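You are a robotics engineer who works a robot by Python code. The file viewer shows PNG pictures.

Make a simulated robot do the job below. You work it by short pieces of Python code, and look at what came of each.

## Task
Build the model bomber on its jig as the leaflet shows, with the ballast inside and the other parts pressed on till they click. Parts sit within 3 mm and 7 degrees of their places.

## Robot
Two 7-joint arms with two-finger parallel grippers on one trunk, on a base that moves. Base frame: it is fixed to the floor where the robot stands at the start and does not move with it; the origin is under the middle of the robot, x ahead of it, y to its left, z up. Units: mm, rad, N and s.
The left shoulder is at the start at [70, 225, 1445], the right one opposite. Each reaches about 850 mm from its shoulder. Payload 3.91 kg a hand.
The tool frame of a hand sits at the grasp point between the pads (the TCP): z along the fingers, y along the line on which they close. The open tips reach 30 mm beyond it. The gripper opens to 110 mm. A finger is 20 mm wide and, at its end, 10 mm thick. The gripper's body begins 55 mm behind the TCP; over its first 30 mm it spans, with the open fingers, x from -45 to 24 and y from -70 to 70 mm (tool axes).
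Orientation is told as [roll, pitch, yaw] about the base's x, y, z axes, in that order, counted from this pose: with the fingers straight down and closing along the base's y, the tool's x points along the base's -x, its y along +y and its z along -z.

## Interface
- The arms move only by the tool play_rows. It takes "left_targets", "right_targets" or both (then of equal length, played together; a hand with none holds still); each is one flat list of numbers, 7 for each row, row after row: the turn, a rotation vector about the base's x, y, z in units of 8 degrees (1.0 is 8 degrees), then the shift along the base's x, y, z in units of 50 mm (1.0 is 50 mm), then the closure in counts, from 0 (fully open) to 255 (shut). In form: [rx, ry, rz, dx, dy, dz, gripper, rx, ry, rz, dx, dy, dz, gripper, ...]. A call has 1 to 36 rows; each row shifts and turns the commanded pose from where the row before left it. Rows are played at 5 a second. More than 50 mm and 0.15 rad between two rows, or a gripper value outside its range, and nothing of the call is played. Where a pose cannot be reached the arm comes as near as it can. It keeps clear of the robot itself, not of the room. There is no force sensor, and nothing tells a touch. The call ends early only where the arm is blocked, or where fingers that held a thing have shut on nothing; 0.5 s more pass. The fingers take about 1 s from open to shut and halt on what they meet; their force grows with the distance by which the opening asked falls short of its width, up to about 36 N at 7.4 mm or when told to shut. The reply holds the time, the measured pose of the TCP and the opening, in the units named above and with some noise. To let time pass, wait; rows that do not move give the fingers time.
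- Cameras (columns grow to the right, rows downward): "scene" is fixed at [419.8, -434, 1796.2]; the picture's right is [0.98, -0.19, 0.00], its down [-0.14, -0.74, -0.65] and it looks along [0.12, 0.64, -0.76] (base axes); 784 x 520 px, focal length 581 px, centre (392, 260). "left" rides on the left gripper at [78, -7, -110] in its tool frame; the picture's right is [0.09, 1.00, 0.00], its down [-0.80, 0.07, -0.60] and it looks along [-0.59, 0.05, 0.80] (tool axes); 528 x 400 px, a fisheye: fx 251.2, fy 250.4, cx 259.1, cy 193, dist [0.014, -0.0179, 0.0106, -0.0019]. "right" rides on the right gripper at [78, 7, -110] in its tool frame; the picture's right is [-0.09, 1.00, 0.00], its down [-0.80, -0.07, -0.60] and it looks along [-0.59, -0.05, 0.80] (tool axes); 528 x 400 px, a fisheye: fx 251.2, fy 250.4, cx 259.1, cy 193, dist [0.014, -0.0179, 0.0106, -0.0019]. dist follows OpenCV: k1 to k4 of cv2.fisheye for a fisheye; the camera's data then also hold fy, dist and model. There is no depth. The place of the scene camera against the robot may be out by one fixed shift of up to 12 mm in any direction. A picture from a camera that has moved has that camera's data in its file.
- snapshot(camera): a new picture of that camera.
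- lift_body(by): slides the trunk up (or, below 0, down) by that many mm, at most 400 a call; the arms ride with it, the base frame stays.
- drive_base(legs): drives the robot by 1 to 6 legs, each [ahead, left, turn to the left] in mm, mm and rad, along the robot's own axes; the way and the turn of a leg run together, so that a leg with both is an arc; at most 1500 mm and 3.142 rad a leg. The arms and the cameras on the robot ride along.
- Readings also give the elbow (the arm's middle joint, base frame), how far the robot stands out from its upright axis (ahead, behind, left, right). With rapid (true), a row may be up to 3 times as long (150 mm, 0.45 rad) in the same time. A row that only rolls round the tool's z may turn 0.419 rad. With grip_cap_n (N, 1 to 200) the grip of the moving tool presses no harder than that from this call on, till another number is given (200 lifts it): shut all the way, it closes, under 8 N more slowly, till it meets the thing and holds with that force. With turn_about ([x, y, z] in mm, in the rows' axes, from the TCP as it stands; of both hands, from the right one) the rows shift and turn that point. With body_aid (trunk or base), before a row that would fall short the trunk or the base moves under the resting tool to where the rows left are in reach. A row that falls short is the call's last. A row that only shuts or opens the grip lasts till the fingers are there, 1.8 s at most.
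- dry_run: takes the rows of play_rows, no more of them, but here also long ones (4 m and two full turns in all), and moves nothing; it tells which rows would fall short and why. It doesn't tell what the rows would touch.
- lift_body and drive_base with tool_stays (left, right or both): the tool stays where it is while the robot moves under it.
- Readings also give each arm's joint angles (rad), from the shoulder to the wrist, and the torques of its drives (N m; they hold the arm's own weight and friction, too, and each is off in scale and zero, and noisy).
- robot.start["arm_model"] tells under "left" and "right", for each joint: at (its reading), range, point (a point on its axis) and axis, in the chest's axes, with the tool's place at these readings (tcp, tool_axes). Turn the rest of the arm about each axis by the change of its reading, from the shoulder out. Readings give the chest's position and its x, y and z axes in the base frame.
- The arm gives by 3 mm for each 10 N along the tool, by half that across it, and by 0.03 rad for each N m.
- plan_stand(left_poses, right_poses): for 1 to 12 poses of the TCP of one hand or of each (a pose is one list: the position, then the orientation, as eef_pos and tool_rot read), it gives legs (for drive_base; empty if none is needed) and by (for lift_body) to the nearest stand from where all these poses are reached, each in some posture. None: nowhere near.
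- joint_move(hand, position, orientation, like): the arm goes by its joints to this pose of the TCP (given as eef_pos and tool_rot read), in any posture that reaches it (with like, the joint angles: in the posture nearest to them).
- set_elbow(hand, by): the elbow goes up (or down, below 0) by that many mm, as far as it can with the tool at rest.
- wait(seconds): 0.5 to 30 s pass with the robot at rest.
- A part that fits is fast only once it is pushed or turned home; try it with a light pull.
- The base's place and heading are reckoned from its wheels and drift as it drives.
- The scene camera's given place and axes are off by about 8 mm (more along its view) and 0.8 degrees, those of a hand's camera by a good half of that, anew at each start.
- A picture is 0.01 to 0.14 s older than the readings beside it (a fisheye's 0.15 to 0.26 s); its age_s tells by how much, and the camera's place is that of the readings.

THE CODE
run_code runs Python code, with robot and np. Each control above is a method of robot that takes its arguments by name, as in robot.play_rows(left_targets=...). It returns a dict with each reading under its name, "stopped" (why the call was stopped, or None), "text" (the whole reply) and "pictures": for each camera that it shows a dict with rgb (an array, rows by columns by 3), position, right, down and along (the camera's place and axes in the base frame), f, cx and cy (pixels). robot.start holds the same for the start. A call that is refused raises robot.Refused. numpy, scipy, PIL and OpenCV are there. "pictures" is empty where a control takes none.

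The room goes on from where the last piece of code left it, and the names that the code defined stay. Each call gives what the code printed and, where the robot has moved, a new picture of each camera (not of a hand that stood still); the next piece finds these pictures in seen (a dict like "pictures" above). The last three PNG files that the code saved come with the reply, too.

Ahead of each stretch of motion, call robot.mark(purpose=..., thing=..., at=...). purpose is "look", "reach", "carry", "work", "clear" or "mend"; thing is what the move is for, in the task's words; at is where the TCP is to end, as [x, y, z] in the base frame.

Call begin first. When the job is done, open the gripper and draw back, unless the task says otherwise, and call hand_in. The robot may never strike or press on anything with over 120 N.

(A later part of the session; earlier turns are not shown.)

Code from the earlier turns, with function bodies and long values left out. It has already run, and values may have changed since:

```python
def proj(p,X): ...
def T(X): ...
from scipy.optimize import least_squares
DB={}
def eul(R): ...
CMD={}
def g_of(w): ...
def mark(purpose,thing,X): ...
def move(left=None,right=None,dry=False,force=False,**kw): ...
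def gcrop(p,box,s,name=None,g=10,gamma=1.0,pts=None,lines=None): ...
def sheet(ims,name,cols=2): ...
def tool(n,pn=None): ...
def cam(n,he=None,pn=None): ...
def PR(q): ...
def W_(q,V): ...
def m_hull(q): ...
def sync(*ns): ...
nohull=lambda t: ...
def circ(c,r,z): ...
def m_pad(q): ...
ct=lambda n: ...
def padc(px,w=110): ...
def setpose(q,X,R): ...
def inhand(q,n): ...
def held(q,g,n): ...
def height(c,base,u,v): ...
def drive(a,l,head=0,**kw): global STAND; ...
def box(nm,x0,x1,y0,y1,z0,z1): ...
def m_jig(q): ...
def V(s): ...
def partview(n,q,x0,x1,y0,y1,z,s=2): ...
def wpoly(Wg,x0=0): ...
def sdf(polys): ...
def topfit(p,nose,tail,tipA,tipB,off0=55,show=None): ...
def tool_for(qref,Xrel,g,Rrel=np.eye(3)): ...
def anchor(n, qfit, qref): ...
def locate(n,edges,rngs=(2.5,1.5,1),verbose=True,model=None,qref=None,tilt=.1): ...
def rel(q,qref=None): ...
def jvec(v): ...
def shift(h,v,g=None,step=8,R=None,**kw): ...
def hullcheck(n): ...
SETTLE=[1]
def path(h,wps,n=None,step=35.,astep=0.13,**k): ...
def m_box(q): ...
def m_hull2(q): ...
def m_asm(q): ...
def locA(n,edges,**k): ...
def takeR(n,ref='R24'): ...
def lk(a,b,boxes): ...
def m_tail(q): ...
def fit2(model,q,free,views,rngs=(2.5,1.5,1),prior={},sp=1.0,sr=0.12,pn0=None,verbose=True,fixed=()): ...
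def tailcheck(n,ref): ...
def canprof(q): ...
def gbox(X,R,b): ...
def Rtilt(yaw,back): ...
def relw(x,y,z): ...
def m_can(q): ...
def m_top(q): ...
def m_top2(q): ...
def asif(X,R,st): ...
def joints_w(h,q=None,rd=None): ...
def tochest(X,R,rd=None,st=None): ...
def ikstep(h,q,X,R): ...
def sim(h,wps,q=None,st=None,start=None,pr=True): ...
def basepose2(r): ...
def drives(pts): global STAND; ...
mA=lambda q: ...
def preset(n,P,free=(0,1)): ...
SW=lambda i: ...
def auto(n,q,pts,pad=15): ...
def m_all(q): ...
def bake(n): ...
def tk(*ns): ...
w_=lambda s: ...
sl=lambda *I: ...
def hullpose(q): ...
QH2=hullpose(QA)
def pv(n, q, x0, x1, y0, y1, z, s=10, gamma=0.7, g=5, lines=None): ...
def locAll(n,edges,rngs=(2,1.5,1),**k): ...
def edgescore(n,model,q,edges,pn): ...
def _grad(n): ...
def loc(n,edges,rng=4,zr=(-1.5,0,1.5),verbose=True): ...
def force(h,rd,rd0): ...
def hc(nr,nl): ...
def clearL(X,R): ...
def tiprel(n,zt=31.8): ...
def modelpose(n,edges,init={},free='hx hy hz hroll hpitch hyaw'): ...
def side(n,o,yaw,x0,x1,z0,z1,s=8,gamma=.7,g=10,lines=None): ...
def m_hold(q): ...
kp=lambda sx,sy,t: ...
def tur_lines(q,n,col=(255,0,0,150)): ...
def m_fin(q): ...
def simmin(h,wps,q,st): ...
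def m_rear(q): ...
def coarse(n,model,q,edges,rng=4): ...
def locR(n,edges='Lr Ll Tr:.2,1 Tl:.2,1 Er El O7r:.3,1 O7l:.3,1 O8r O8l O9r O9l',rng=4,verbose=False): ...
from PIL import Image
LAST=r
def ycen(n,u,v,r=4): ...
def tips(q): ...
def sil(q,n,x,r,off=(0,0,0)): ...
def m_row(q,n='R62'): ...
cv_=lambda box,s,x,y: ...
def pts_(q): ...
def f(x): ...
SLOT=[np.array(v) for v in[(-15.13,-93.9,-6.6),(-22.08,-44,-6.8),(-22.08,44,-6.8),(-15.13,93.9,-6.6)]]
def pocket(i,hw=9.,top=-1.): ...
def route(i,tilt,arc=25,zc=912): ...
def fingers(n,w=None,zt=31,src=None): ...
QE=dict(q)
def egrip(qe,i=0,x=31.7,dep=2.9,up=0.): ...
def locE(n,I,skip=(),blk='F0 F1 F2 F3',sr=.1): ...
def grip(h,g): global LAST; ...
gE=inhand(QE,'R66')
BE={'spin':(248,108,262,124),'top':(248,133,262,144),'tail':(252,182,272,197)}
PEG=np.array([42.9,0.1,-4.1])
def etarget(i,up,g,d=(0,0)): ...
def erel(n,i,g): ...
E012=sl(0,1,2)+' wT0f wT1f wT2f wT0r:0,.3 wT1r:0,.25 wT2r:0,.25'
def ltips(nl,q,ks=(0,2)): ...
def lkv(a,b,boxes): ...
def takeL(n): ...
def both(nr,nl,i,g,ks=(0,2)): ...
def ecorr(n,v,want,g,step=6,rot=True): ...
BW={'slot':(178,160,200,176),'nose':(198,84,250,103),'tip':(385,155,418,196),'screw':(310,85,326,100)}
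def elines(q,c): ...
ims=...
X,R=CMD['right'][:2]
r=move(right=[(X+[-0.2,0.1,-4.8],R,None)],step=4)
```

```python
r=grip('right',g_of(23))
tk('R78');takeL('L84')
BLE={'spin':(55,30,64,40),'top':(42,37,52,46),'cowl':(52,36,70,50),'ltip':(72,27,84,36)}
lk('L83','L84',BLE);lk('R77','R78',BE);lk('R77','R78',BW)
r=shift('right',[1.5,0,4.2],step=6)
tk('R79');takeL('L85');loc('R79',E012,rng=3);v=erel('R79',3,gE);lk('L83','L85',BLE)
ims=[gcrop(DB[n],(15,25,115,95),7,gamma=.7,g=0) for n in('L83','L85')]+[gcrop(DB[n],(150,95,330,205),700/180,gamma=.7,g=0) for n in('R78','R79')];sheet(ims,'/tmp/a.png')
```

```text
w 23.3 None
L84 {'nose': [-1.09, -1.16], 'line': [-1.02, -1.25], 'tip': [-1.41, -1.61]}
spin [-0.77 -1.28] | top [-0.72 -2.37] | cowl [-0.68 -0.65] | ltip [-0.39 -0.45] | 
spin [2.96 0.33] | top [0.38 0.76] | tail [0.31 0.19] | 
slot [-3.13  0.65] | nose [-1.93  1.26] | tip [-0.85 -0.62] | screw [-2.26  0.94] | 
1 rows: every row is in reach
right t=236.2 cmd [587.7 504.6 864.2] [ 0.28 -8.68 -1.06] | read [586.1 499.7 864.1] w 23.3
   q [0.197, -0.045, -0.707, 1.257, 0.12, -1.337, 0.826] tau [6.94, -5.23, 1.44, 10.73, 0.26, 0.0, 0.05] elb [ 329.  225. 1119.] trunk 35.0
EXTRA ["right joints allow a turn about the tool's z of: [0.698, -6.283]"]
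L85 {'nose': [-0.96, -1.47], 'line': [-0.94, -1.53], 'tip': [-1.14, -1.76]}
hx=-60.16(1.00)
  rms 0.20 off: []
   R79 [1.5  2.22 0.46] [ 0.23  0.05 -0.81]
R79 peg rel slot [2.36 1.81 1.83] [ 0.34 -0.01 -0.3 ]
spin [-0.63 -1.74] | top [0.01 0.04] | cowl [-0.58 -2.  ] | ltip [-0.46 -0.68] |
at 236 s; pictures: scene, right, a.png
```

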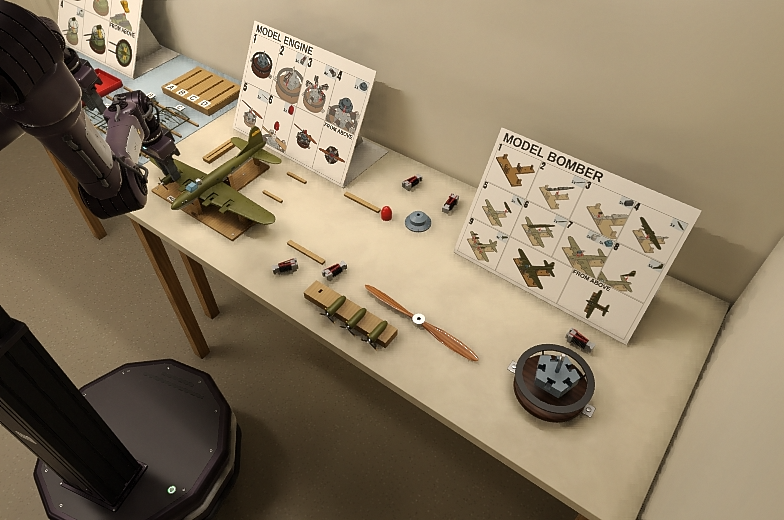

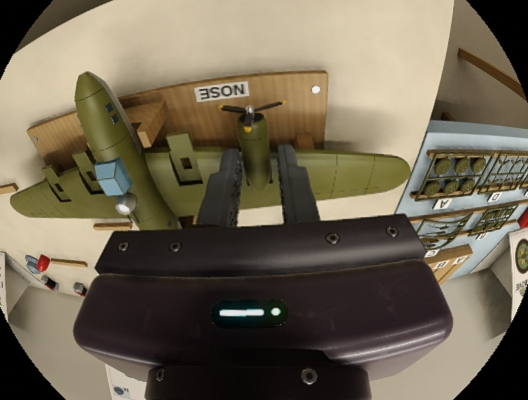

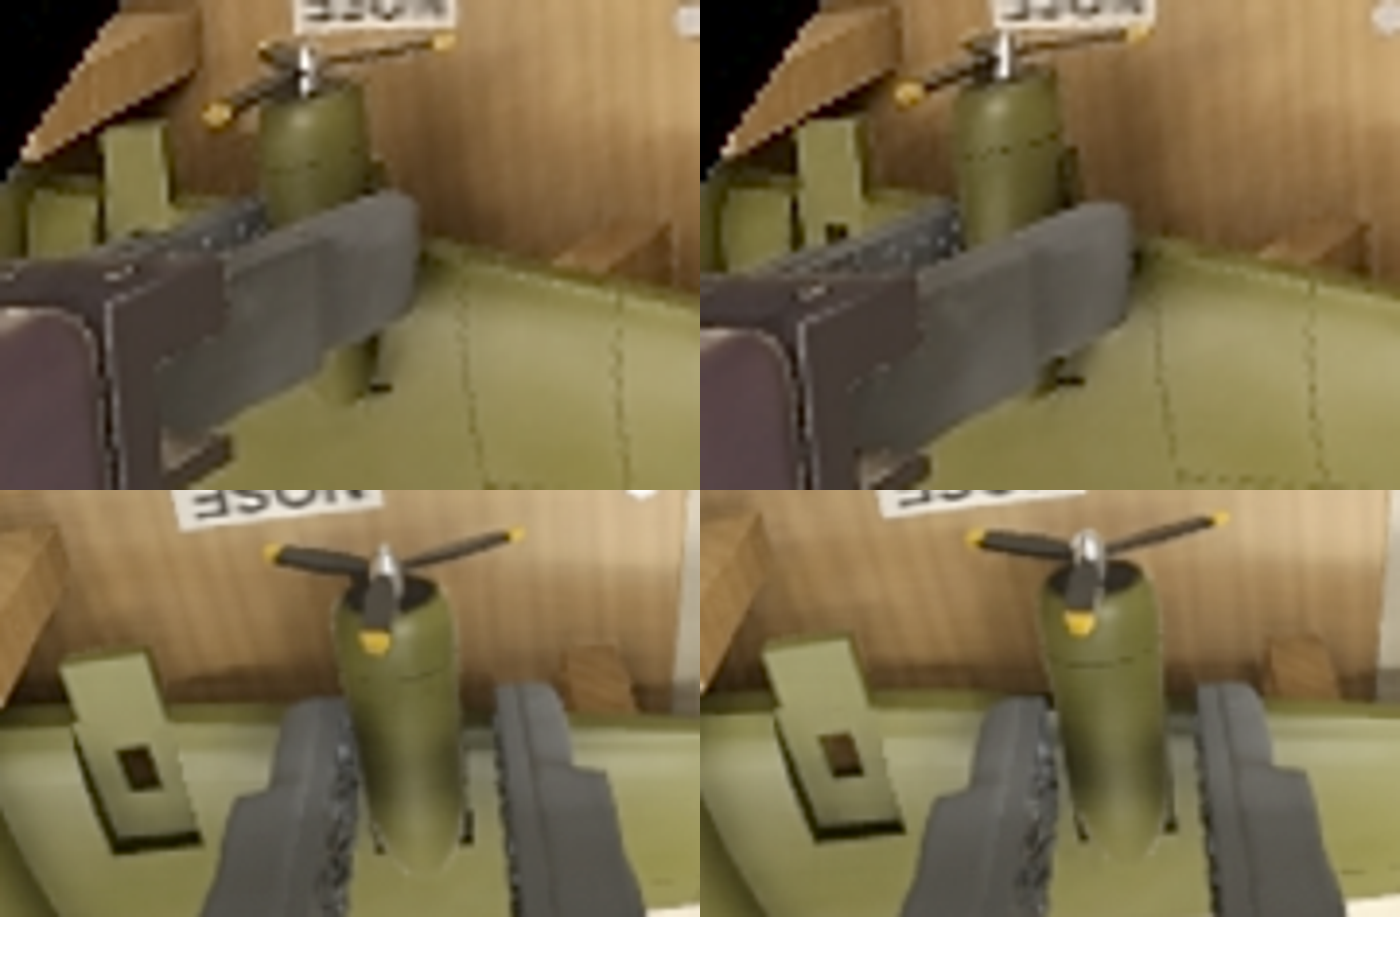

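```python
def epose(nr,nl,q0,guess=None,kl=(0,2),tail=None):
    cr=cam(nr);T3=tips(QE);ob=[]
    for k in range(3): ob.append((cr,T3[k],np.array(ycen(nr,*(guess[k] if guess else proj(cr,W_(q0,T3[k]))),r=5))))
    if nl:
        cl=cam(nl)
        for k in kl: ob.append((cl,T3[k],np.array(ycen(nl,*(proj(cl,W_(q0,T3[k]))+DB[nl]['duv']),r=4))-DB[nl]['duv']))
    ks='X Y Z roll pitch yaw'.split();x0=np.array([q0[k] for k in ks],float)
    def f(x):
        q=dict(q0,**dict(zip(ks,x)));return np.r_[np.concatenate([(proj(c,W_(q,P))-uv)/.35 for c,P,uv in ob]),(x-x0)/[3,3,3,3,3,2]]
    s=least_squares(f,x0);q=dict(q0,**dict(zip(ks,s.x)));print(' res',(s.fun[:-6]*.35).round(1));return q
def qslot(i):
    Xr,Rr=PR(QH2);return setpose(QE,Xr+Rr@(SLOT[i]-PEG),Rr)
for nr,nl in(('R74','L80'),('R75','L81'),('R77','L83'),('R79','L85')):
    q=epose(nr,nl,qslot(3));print(nr,rel(q,qslot(3)))
a=gcrop(DB['R79'],(205,90,305,205),8,gamma=.7,g=0,pts=proj(cam('R79'),W_(qslot(3),tips(QE))),lines=fingers('R79')+[(proj(cam('R79'),W_(QH2,a)),col) for a,col in pocket(3,9.4,-3.8)[:2]])
b=gcrop(DB['L85'],(35,20,95,95),12,gamma=.7,g=0,pts=proj(cam('L85'),W_(qslot(3),tips(QE)))+DB['L85']['duv'])
sheet([a,b],'/tmp/a.png')
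```

```text
res [ 0.1 -0.5  0.2 -0.  -0.1 -0.5 -0.7  1.  -0.   0.8]
R74 (array([-0.12, -0.27,  0.8 ]), array([-1.44, -0.87, -0.19]))
 res [ 0.1 -0.4  0.2 -0.  -0.1 -0.5 -0.5  0.8 -0.1  0.8]
R75 (array([-0.18, -0.24, -0.05]), array([-1.9 , -1.48, -0.15]))
 res [ 0.1 -0.6  0.2 -0.  -0.2 -0.2 -0.5  1.1 -0.1  0.3]
R77 (array([-0.58,  0.36,  1.4 ]), array([-1.28, -1.14, -0.58]))
 res [ 0.1  0.3  0.2 -0.  -0.3  0.2 -0.1 -0.4  0.2 -0.4]
R79 (array([-1.06,  0.33,  0.23]), array([ 2.26, -3.48, -0.47]))
at 236 s; pictures: a.png
```

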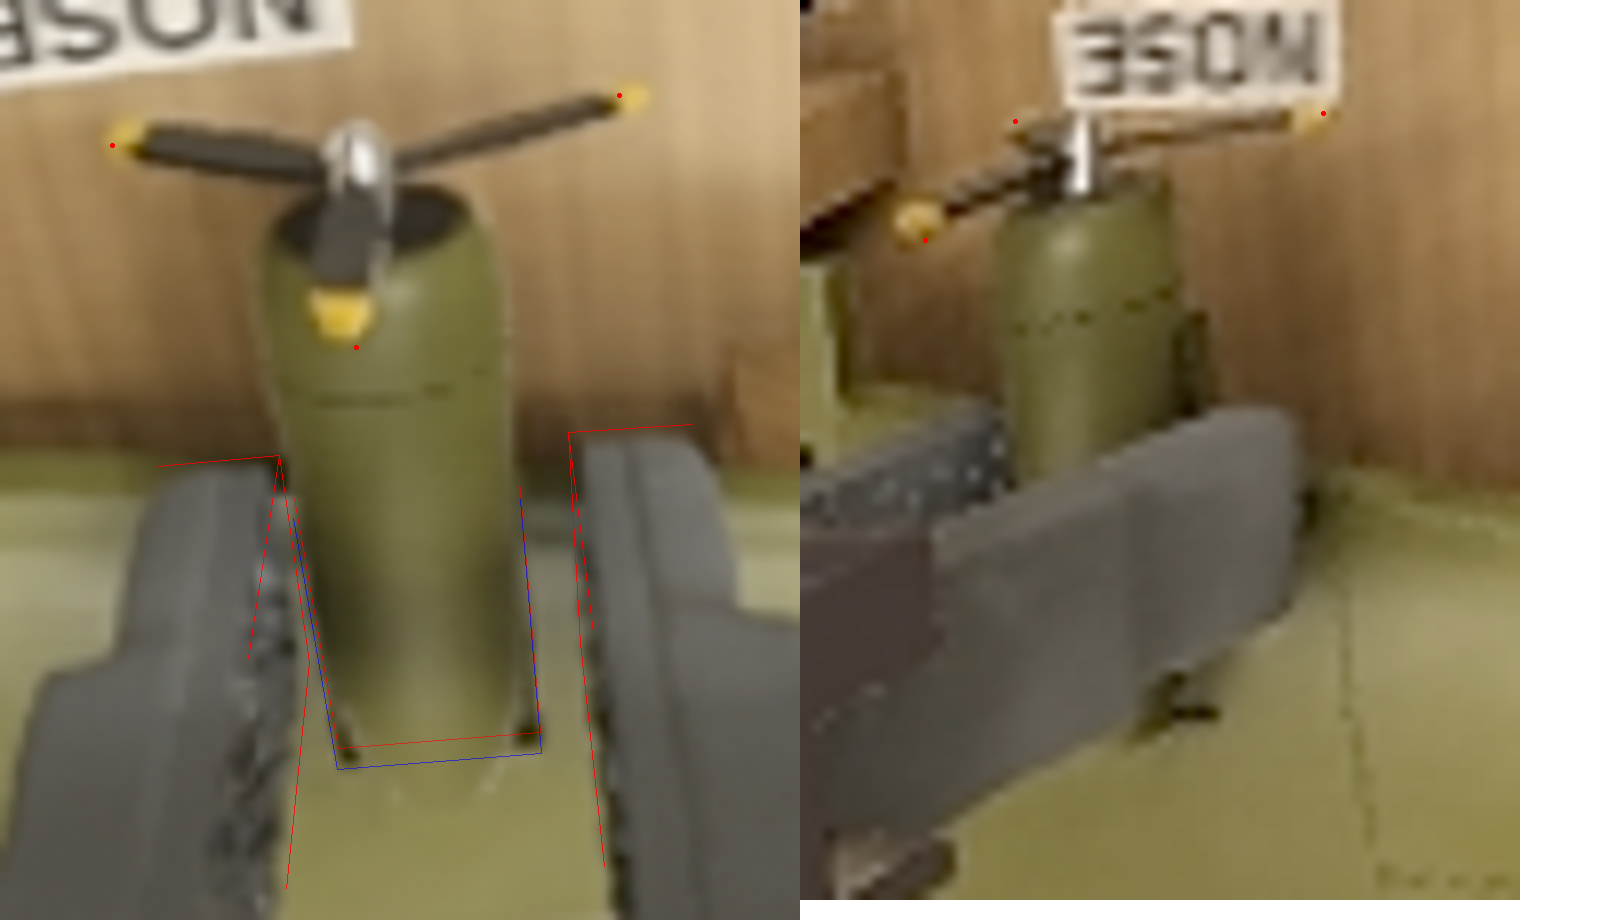

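```python
def corner(n,i):
    X,R=tool(n);Xs,Rs=PR(qslot(i));v=Rs.T@(X+R@[10,0,31]-Xs);print(n,'front corner rel seated engine',v.round(2),eul(Rs.T@R).round(2));return v
v=corner('R79',3);X,R=CMD['right'][:2];d=jvec(np.array([40.5,0,13.])-v)
mark('work','engine',X+d+[0,0,-4.5])
r=move(right=[(X+[2,-1.2,d[2]-1],R,None),(X+[5,d[1],d[2]],R,None),(X+d,R,255)],step=7)
tk('R80');takeL('L86');loc('R80',E012,rng=3);v=corner('R80',3)
q=epose('R80','L86',qslot(3));print(rel(q,qslot(3)))
sheet([gcrop(DB['L86'],(15,15,115,95),8,gamma=.7,g=0),gcrop(DB['R80'],(180,70,330,205),5,gamma=.7,g=0)],'/tmp/a.png')
```

```text
R79 front corner rel seated engine [24.78  2.09 -1.66] [ 0.27 -8.83 -0.43]
5 rows: every row is in reach
right t=237.7 cmd [603.4 502.1 878.9] [ 0.28 -8.68 -1.06] | read [602.  497.1 877.8] w 0.0
   q [0.22, -0.049, -0.672, 1.271, 0.105, -1.374, 0.805] tau [7.75, -6.05, 1.69, 10.37, 0.17, 0.09, 0.01] elb [ 337.  225. 1122.] trunk 35.0
EXTRA ["right joints allow a turn about the tool's z of: [0.873, -6.283]"]
L86 {'nose': [-1.06, -1.31], 'line': [-0.98, -1.34], 'tip': [-1.26, -1.65]}
hx=-60.16(1.00)
  rms 0.26 off: [('R80', 'wE2b', 0.51), ('R80', 'wT0f', -0.65)]
   R80 [0.83 1.68 1.16] [ 0.3   0.03 -0.9 ]
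R80 front corner rel seated engine [39.92 -0.03 14.37] [ 0.12 -8.69 -0.34]
 res [ 0.2  0.2  0.6 -0.1 -0.6  0.4 -0.5 -0.3  0.2 -0.7]
(array([-0.98,  0.18,  0.84]), array([ 1.71, -3.63, -0.09]))
at 238 s; pictures: scene, right, a.png
```

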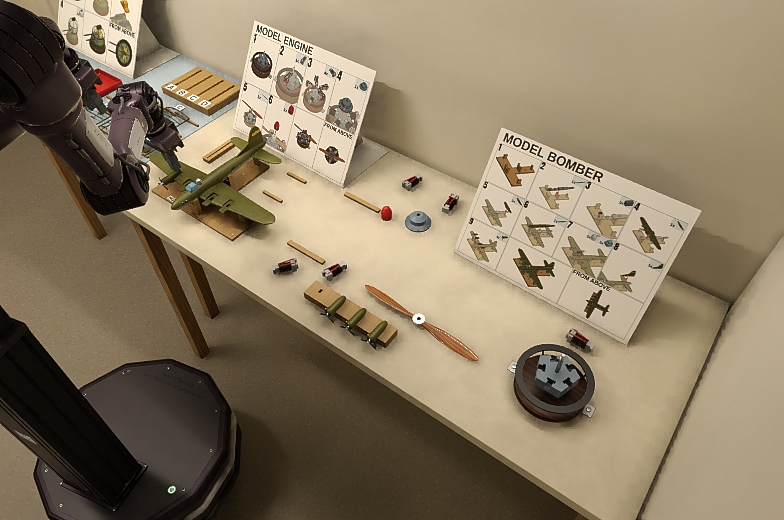

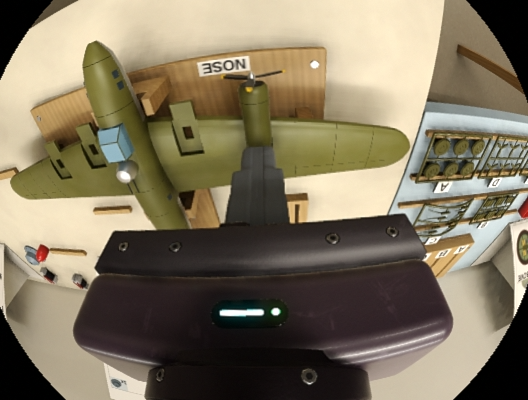

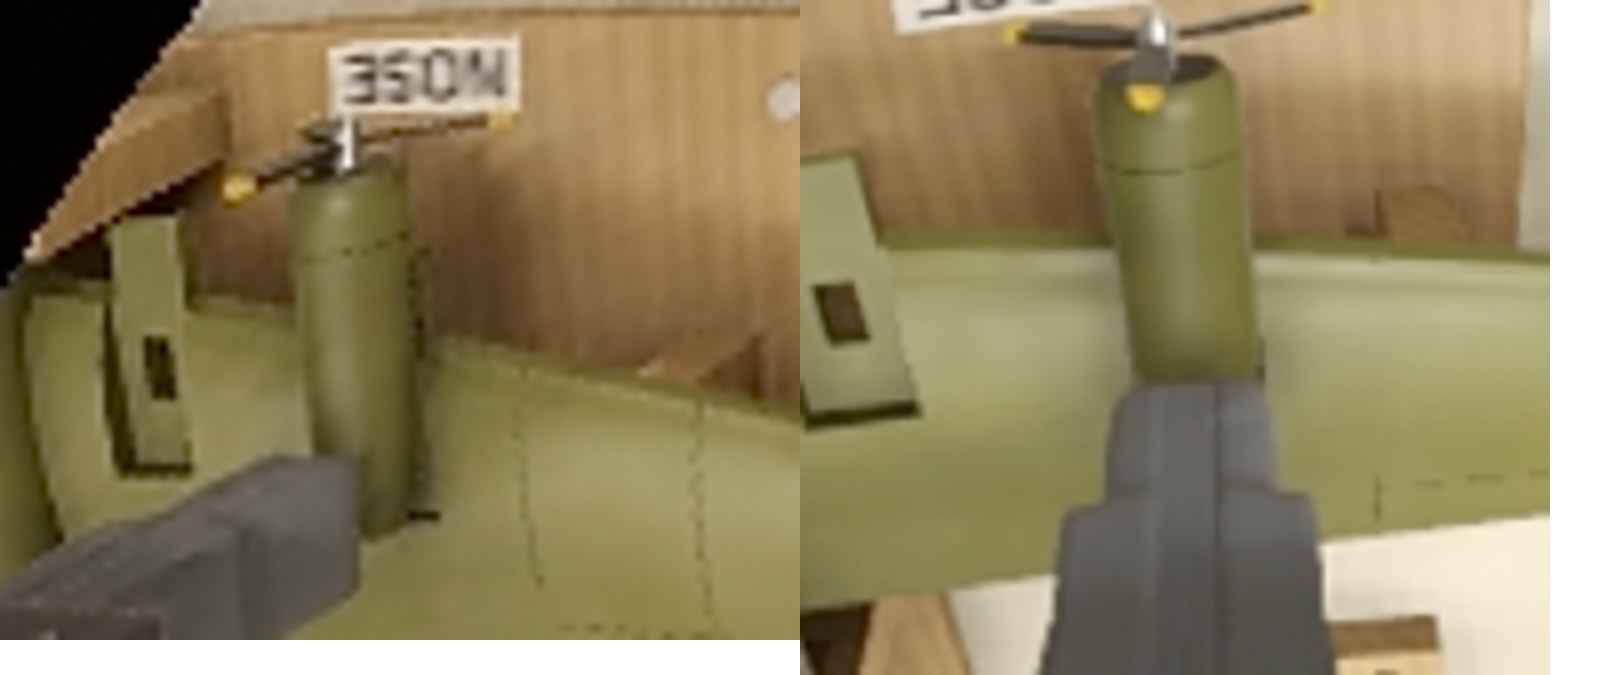

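```python
r=shift('right',[-0.6,0,-16],step=3)
tk('R81');takeL('L87');loc('R81',E012,rng=3);v=corner('R81',3);print(force('right',r,DB['R80']['read']))
q=epose('R81','L87',qslot(3));print(rel(q,qslot(3)))
sheet([gcrop(DB['L86'],(15,15,115,95),8,gamma=.7,g=0),gcrop(DB['L87'],(15,15,115,95),8,gamma=.7,g=0),gcrop(DB['R81'],(180,70,330,205),5,gamma=.7,g=0)],'/tmp/a.png')
```

```text
7 rows: every row is in reach
right t=239.6 cmd [602.8 502.2 862.9] [ 0.28 -8.68 -1.06] | read [601.2 496.9 872.1] w 0.0
   q [0.225, -0.059, -0.663, 1.239, 0.101, -1.351, 0.801] tau [3.35, -2.63, 1.35, 0.87, -0.02, 0.5, 0.01] elb [ 339.  230. 1121.] trunk 35.0
EXTRA ["right joints allow a turn about the tool's z of: [0.698, -6.283]"]
L87 {'nose': [-0.2, -0.7], 'line': [-0.19, -0.73], 'tip': [-0.26, -0.96]}
hx=-60.16(1.00)
  rms 0.28 off: [('R81', 'wE2f', 0.5), ('R81', 'wT0f', -0.52), ('R81', 'wT1f', -0.62)]
   R81 [-0.12  1.59  0.21] [ 0.3   0.03 -0.91]
R81 front corner rel seated engine [39.69 -0.94  8.15] [ 0.37 -8.78 -0.42]
[ 11.1   8.7 -30.8]
 res [ 0.1  0.2  0.8 -0.1 -0.7  0.6 -0.2 -0.3 -0.3 -1. ]
(array([-0.69,  0.49,  0.39]), array([-0.81, -0.65, -0.63]))
at 240 s; pictures: scene, right, a.png
```

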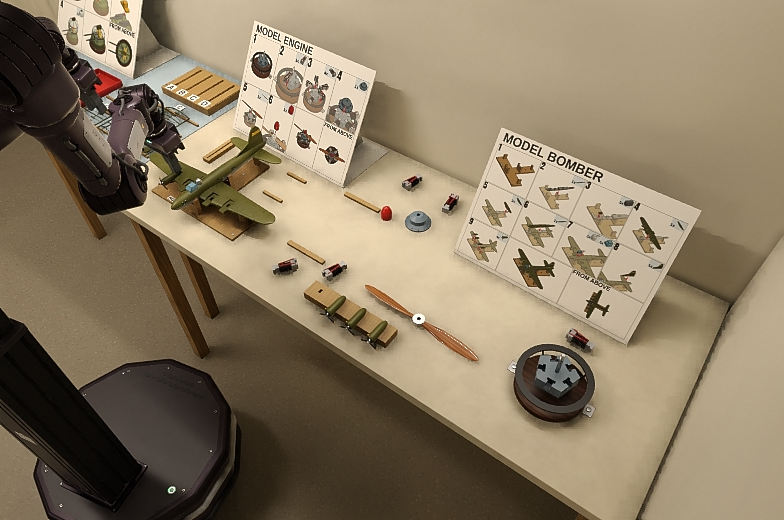

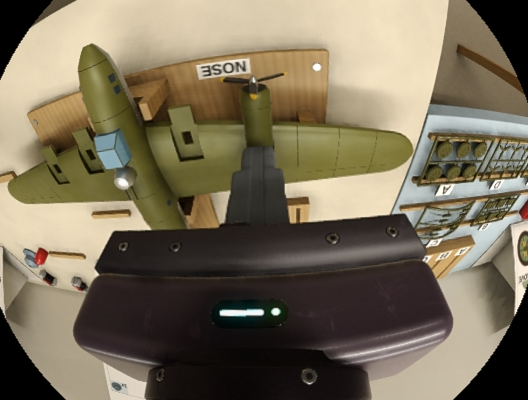

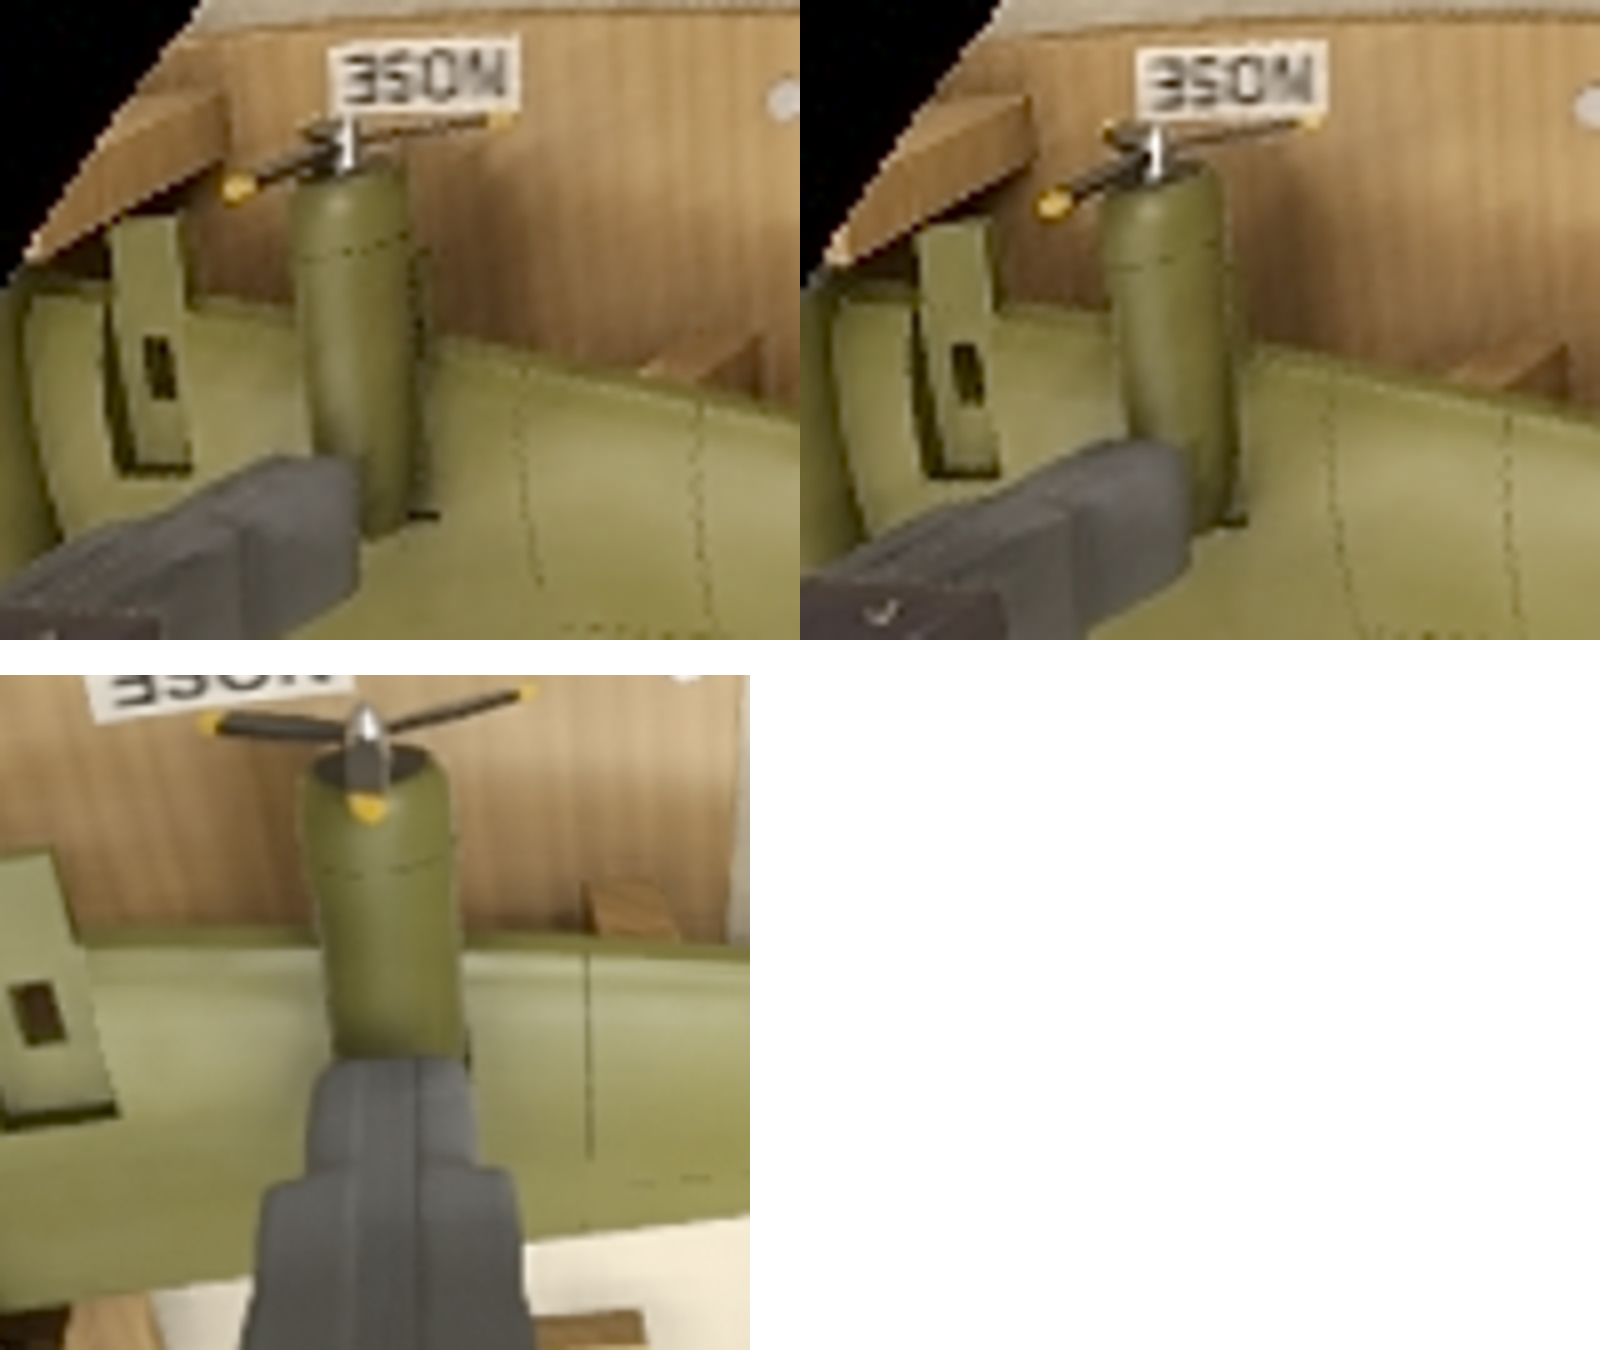

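```python
X,R=CMD['right'][:2];Xg=np.array([587.5,503.4,862.8])
mark('reach','engine',Xg)
SETTLE[0]=0
r=move(right=[(X+[0,0.5,12],R,None),(X+[-7,0.8,15],R,g_of(25))],step=7,quiet=True)
SETTLE[0]=2
takeL('L88');print(r['right_gripper_width'])
r=move(right=[(Xg+[1.5,0,8],R,None),(Xg,R,None)],step=7)
tk('R82');takeL('L89');loc('R82',E012,rng=3);v=corner('R82',3);print(force('right',r,DB['R69']['read']))
q=epose('R82','L89',qslot(3));print(rel(q,qslot(3)))
sheet([gcrop(DB['L88'],(15,15,115,95),8,gamma=.7,g=0),gcrop(DB['R82'],(180,80,330,205),5,gamma=.7,g=0)],'/tmp/a.png')
```

```text
4 rows: every row is in reach
EXTRA ["right joints allow a turn about the tool's z of: [0.873, -6.283]"]
L88 {'nose': [-0.86, -1.24], 'line': [-0.74, -1.19], 'tip': [-0.98, -1.38]}
25.2
4 rows: every row is in reach
right t=242.3 cmd [587.5 503.4 862.8] [ 0.28 -8.68 -1.06] | read [586.  498.3 862.3] w 25.2
   q [0.192, -0.044, -0.702, 1.262, 0.126, -1.333, 0.817] tau [6.44, -5.04, 1.43, 9.92, 0.18, -0.02, 0.04] elb [ 329.  220. 1123.] trunk 35.0
EXTRA ["right joints allow a turn about the tool's z of: [0.698, -6.283]"]
L89 {'nose': [-0.91, -1.27], 'line': [-0.78, -1.31], 'tip': [-0.98, -1.62]}
hx=-60.16(1.00)
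  rms 0.22 off: [('R82', 'wT0f', -0.5)]
   R82 [1.38 1.86 0.34] [ 0.31  0.02 -0.85]
R82 front corner rel seated engine [24.63  0.63 -1.99] [ 0.47 -8.79 -0.4 ]
[-2.  -2.3  0.9]
 res [-0.   0.   1.1 -0.2 -0.4 -0.9  1.5 -0.2 -2.9  1.7]
(array([-0.27,  0.75, -1.55]), array([0.06, 0.2 , 0.51]))
at 242 s; pictures: scene, right, a.png
```

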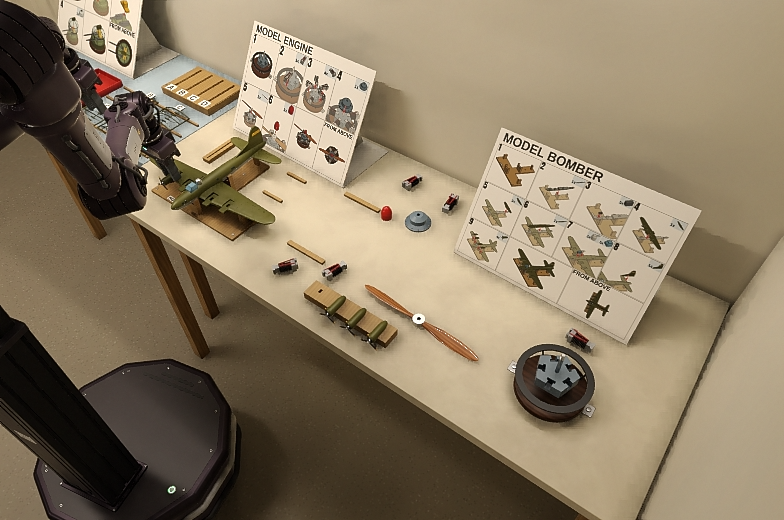

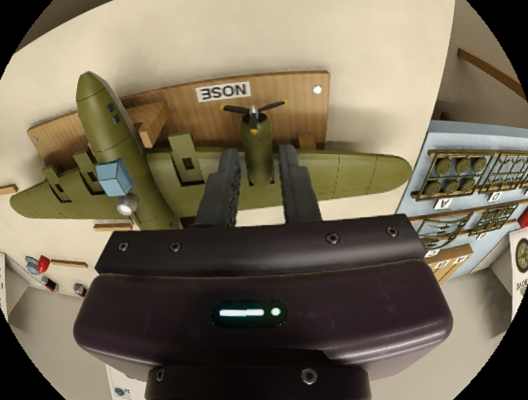

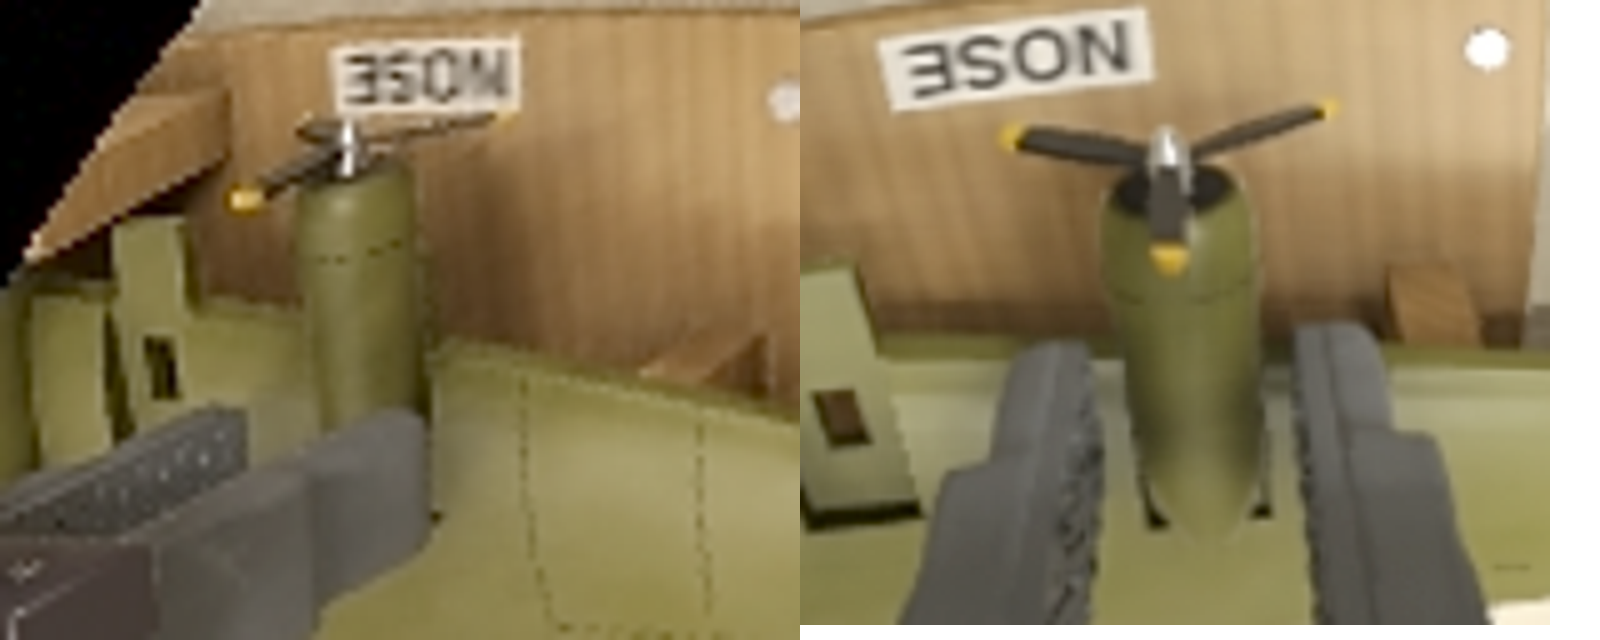

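```python
mark('work','engine',CMD['right'][0]+[0,0,5])
r=grip('right',255);tk('R83');takeL('L90')
r=shift('right',[0,0,5],step=6)
tk('R84');takeL('L91');print(force('right',r,DB['R69']['read']));lk('R83','R84',BW)
for n in('R83','R84'): print(T(DB[n]['read']['right_eef_pos']).round(1))
```

```text
w 16.4 None
L90 {'nose': [-0.96, -1.13], 'line': [-0.95, -1.05], 'tip': [-1.29, -1.31]}
1 rows: every row is in reach
right t=243.8 cmd [587.5 503.4 867.8] [ 0.28 -8.68 -1.06] | read [586.8 497.8 866.5] w 16.4
   q [0.19, -0.042, -0.698, 1.274, 0.124, -1.346, 0.813] tau [8.13, -5.18, 1.92, 10.38, 0.37, 0.0, 0.05] elb [ 327.  222. 1120.] trunk 35.0
EXTRA ["right joints allow a turn about the tool's z of: [0.873, -6.283]"]
L91 {'nose': [-1.1, -1.32], 'line': [-1.06, 0.92], 'tip': [-3.17, 0.61]}
[ 0.  -2.1  1.9]
slot [ 0.27 -0.76] | nose [ 0.46 -2.16] | tip [-1.84 -0.38] | screw [-0.98 -2.19] | 
[586.3 498.4 862.3]
[586.8 497.8 866.5]
at 244 s; pictures: scene, right
```

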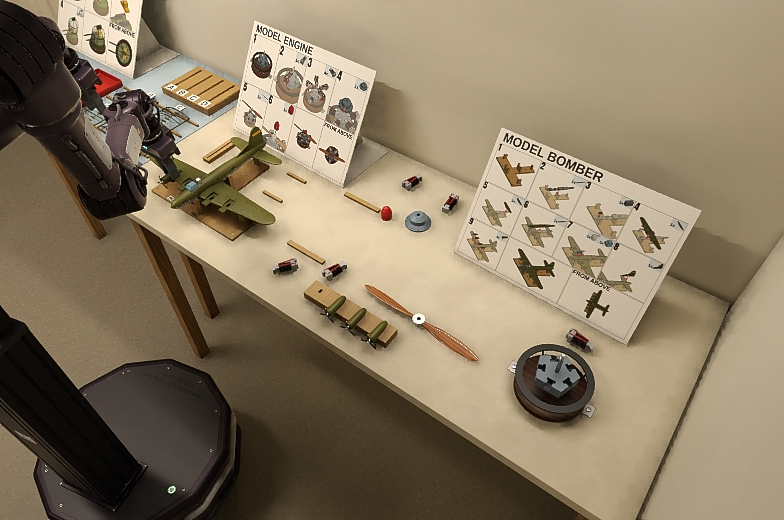

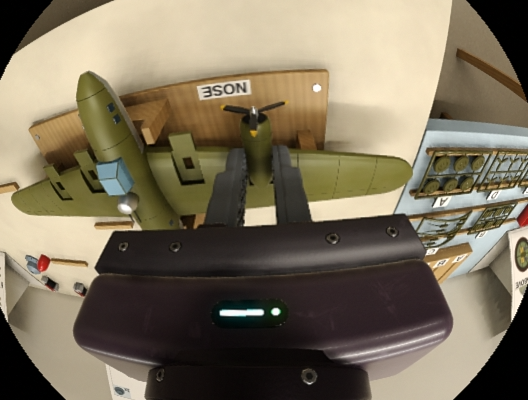

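```python
def ana(a,b,box,s):
    g=lambda n:np.array(gcrop(DB[n],box,s,gamma=.7,g=0).convert('L'));A,Bq=g(a),g(b);return Image.fromarray(np.dstack([A,Bq,Bq]))
sheet([ana('L90','L91',(0,10,175,115),8),ana('R83','R84',(90,60,440,210),4)],'/tmp/a.png',cols=1)
lk('R83','R84',{'spin':(247,104,261,120),'top':(248,128,262,139)})
```

```text
spin [0.01 0.01] | top [-0.29  0.69] |
at 244 s; pictures: a.png
```

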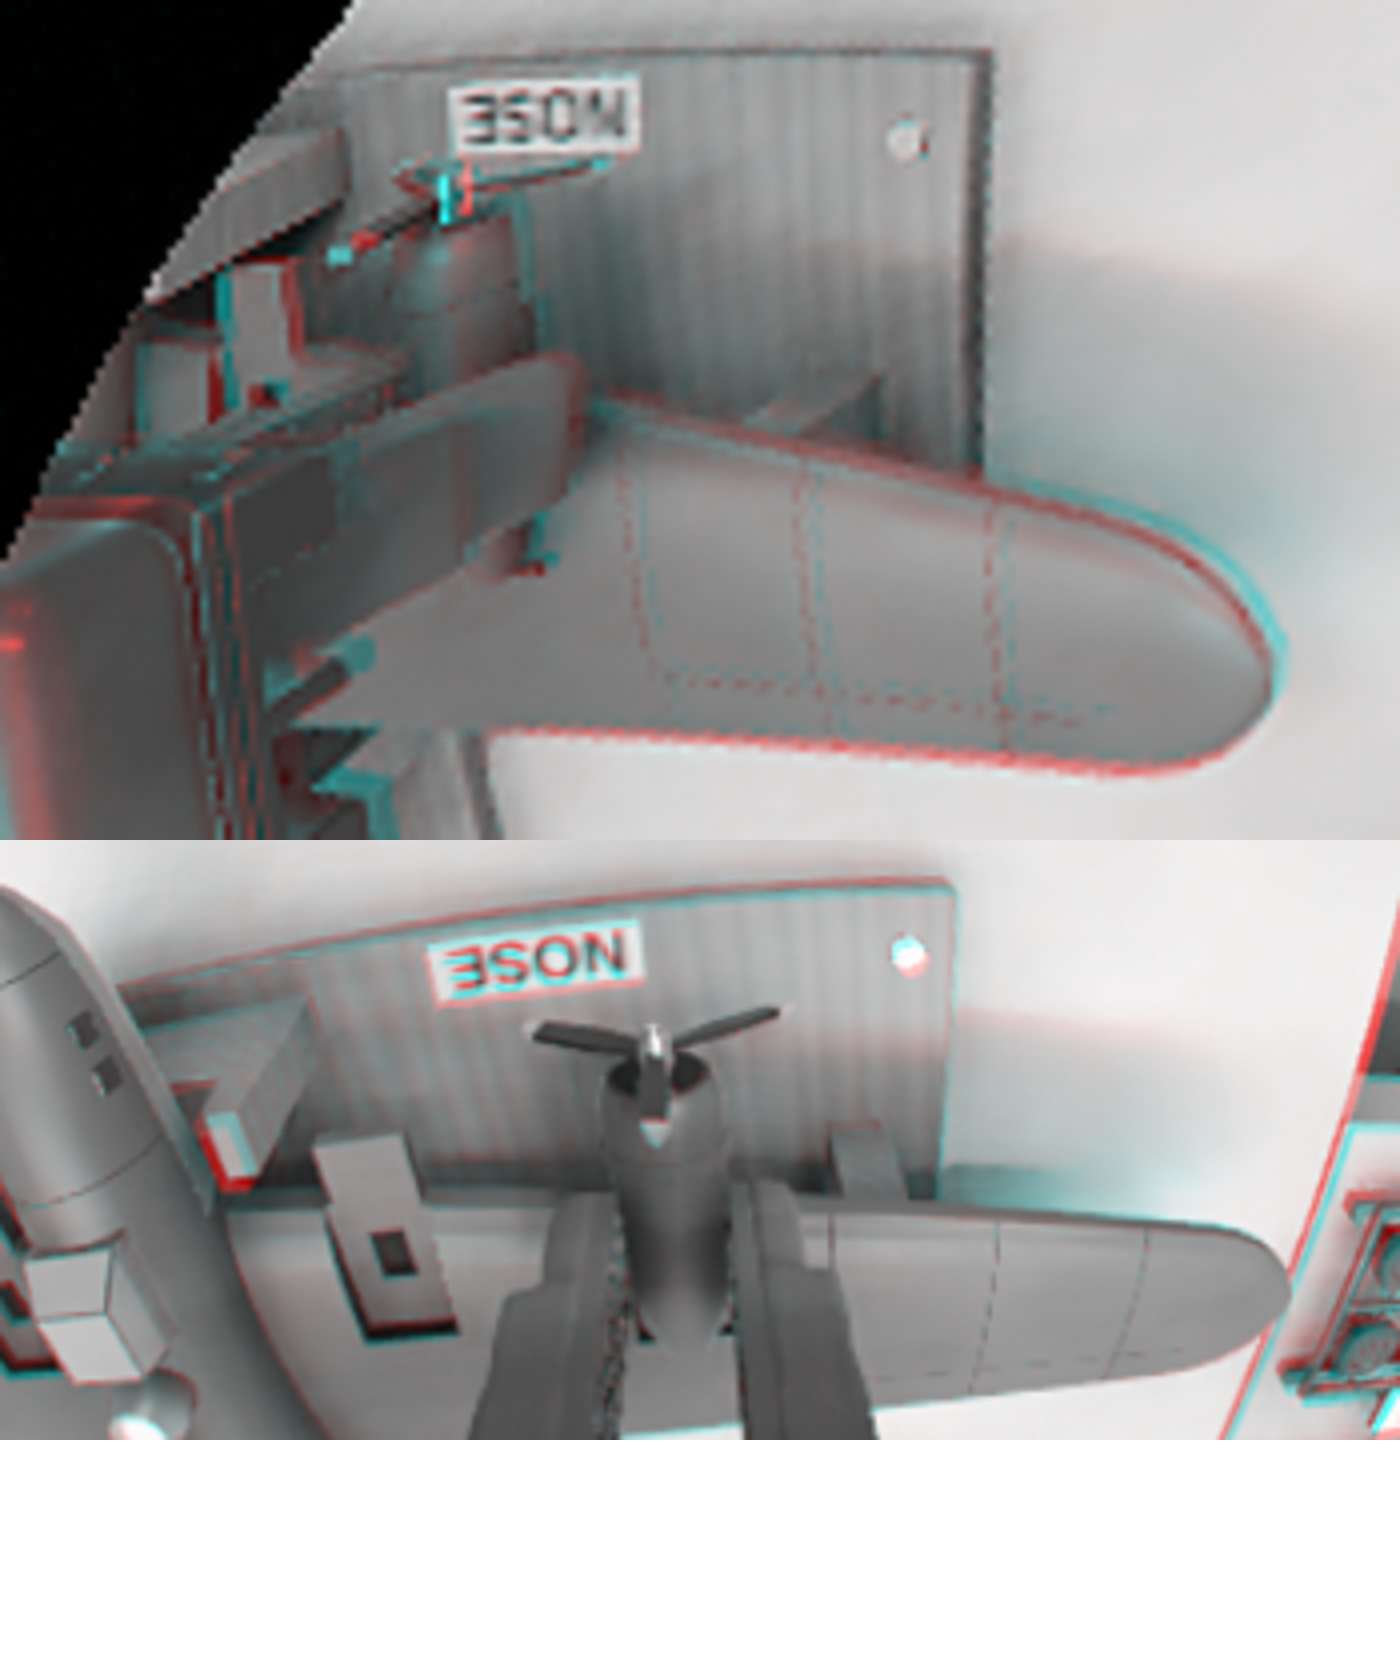

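```python
TILT=12.
Xe,Re=egrip(QE,1,x=31.4,dep=1.6,up=6);print(Xe)
X,R=CMD['right'][:2]
wps=[(X+[0,0,22],R),(X+[2,-22,42],R),(np.array([598,410,912.]),R),(np.array([605,250,903.]),Rtilt(-1.3,10)),(np.array([585,70,886.]),Re),(Xe+[8,20,26],Re),(Xe+[0,0,12],Re),(Xe,Re)]
q_=sim('right',wps);simmin('right',wps,LAST['right_joint angles'],None)
Xs=W_(QH2,SLOT[2]+[-11.5,0,4.6+13])-31*Re[:,2]
w2=[(Xe+[0,0,8],Re),(Xe+[20,40,36],Re),(np.array([590,90,892.]),Re),(np.array([605,250,909.]),Re),(np.array([590,400,916.]),Re),(Xs+[1,-12,36],Re),(Xs+[0,0,20],Re),(Xs,Re)]
sim('right',w2,q=q_);simmin('right',w2,q_,None)
```

```text
[525.281 -71.285 838.625]
[588. 503. 890.] [ 0.21 -0.05 -0.71  1.32  0.13 -1.42  0.82] err 0.000 elbow(rel) [ 143. -198. -289.] j5(rel) [ 362.  -18. -326.]
[590. 481. 910.] [ 0.17  0.   -0.67  1.44  0.12 -1.48  0.79] err 0.000 elbow(rel) [ 132. -213. -293.] j5(rel) [ 358.  -39. -311.]
[598. 410. 912.] [ 0.04  0.08 -0.51  1.6   0.06 -1.49  0.69] err 0.000 elbow(rel) [  96. -241. -298.] j5(rel) [ 347. -104. -310.]
[605. 250. 903.] [-0.21  0.08 -0.02  1.78 -0.13 -1.4   0.42] err 0.000 elbow(rel) [  23. -248. -296.] j5(rel) [ 308. -239. -316.]
[585.  70. 886.] [-0.21 -0.1   0.66  1.75 -0.5  -1.3   0.08] err 0.000 elbow(rel) [  20. -207. -296.] j5(rel) [ 242. -384. -330.]
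[533. -51. 865.] [-0.11 -0.05  1.1   1.57 -0.77 -1.24 -0.09] err 0.000 elbow(rel) [  43. -227. -299.] j5(rel) [ 168. -479. -347.]
[525. -71. 851.] [-0.12 -0.01  1.12  1.49 -0.77 -1.19 -0.12] err 0.000 elbow(rel) [  40. -241. -299.] j5(rel) [ 157. -495. -358.]
[525. -71. 839.] [-0.13  0.01  1.09  1.45 -0.73 -1.15 -0.13] err 0.000 elbow(rel) [  36. -245. -298.] j5(rel) [ 157. -495. -367.]
  end [-0.13  0.01  1.09  1.45 -0.73 -1.15 -0.13] min q2 -0.12 q6 -1.49 max|q5| 0.77 minq4 1.28
[525. -71. 847.] [-0.12 -0.    1.11  1.48 -0.75 -1.18 -0.12] err 0.000 elbow(rel) [  39. -242. -299.] j5(rel) [ 157. -495. -361.]
[545. -31. 875.] [-0.11 -0.08  1.05  1.62 -0.74 -1.28 -0.06] err 0.000 elbow(rel) [  44. -217. -299.] j5(rel) [ 183. -464. -340.]
[590.  90. 892.] [-0.22 -0.1   0.59  1.77 -0.46 -1.31  0.12] err 0.000 elbow(rel) [  16. -208. -296.] j5(rel) [ 251. -368. -325.]
[605. 250. 909.] [-0.23  0.1  -0.04  1.82 -0.11 -1.38  0.43] err 0.000 elbow(rel) [  17. -254. -295.] j5(rel) [ 301. -239. -312.]
[590. 400. 916.] [ 0.01  0.16 -0.57  1.68  0.11 -1.46  0.72] err 0.000 elbow(rel) [  86. -263. -297.] j5(rel) [ 327. -110. -309.]
[579. 443. 912.] [ 0.09  0.13 -0.69  1.6   0.16 -1.46  0.79] err 0.000 elbow(rel) [ 107. -250. -296.] j5(rel) [ 329.  -71. -312.]
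[578. 455. 896.] [ 0.11  0.1  -0.72  1.52  0.16 -1.42  0.81] err 0.000 elbow(rel) [ 114. -242. -296.] j5(rel) [ 331.  -59. -325.]
[578. 455. 876.] [ 0.11  0.09 -0.72  1.46  0.16 -1.36  0.81] err 0.000 elbow(rel) [ 114. -239. -296.] j5(rel) [ 331.  -59. -341.]
  end [ 0.11  0.09 -0.72  1.46  0.16 -1.36  0.81] min q2 -0.12 q6 -1.46 max|q5| 0.75 minq4 1.45
at 244 s; pictures: none, as the robot has not moved
```

```python
X,R=CMD['right'][:2]
mark('clear','engine',X+[0,0,22]);SETTLE[0]=0
r=move(right=[(X+[0,0,-5,],R,None)],step=6,quiet=True)
r=grip('right',g_of(27))
mark('reach','engine',Xe+[0,0,-6]);SETTLE[0]=3
wps=[(X+[0,0,22],R),(X+[2,-22,42],R),(np.array([598,410,912.]),R),(np.array([610,250,903.]),Rtilt(-1.3,10)),(np.array([595,70,886.]),Re),(Xe+[9,20,28],Re),(Xe+[0,0,14],Re),(Xe+[0,0,1],Re)]
r=move(right=[w+(None,) for w in wps[:-1]],step=35)
tk('R85');takeL('L92');locE('R85',range(1,4))
gcrop(DB['L92'],(0,10,175,115),8,'/tmp/a.png',gamma=.7,g=0)
```

```text
1 rows: every row is in reach
EXTRA ["right joints allow a turn about the tool's z of: [0.698, -6.283]"]
w 27.1 None
20 rows: every row is in reach
right t=250.6 cmd [525.3 -71.3 852.6] [  0.   -12.    -1.29] | read [523.5 -76.5 851.9] w 27.5
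   q [-0.143, 0.026, 1.114, 1.475, -0.84, -1.166, -0.042] tau [1.47, 7.43, 1.92, 10.23, 0.09, 0.03, 0.09] elb [ 238.  150. 1112.] trunk 35.0
EXTRA ["right joints allow a turn about the tool's z of: [6.283, -4.538]"]
L92 {'nose': [-0.19, -1.5], 'line': [-0.11, -1.93], 'tip': [0.08, -1.95]}
R85 pn [ 1.86 -1.4  -0.64] [ 0.08 -0.04 -0.07] {'t1_0': [-0.4, 1.4], 't1_1': [0.2, 0.3], 't1_2': [-0.2, -0.0], 't2_0': [-0.1, -0.3], 't2_1': [0.2, 0.5], 't2_2': [0.2, -0.1], 't3_0': [-2.3, -0.8], 't3_2': [0.5, -0.2]}
front corner rel [20.65 -2.05 16.78] [ -0.06 -11.93   0.02]
at 251 s; pictures: scene, right, a.png
```

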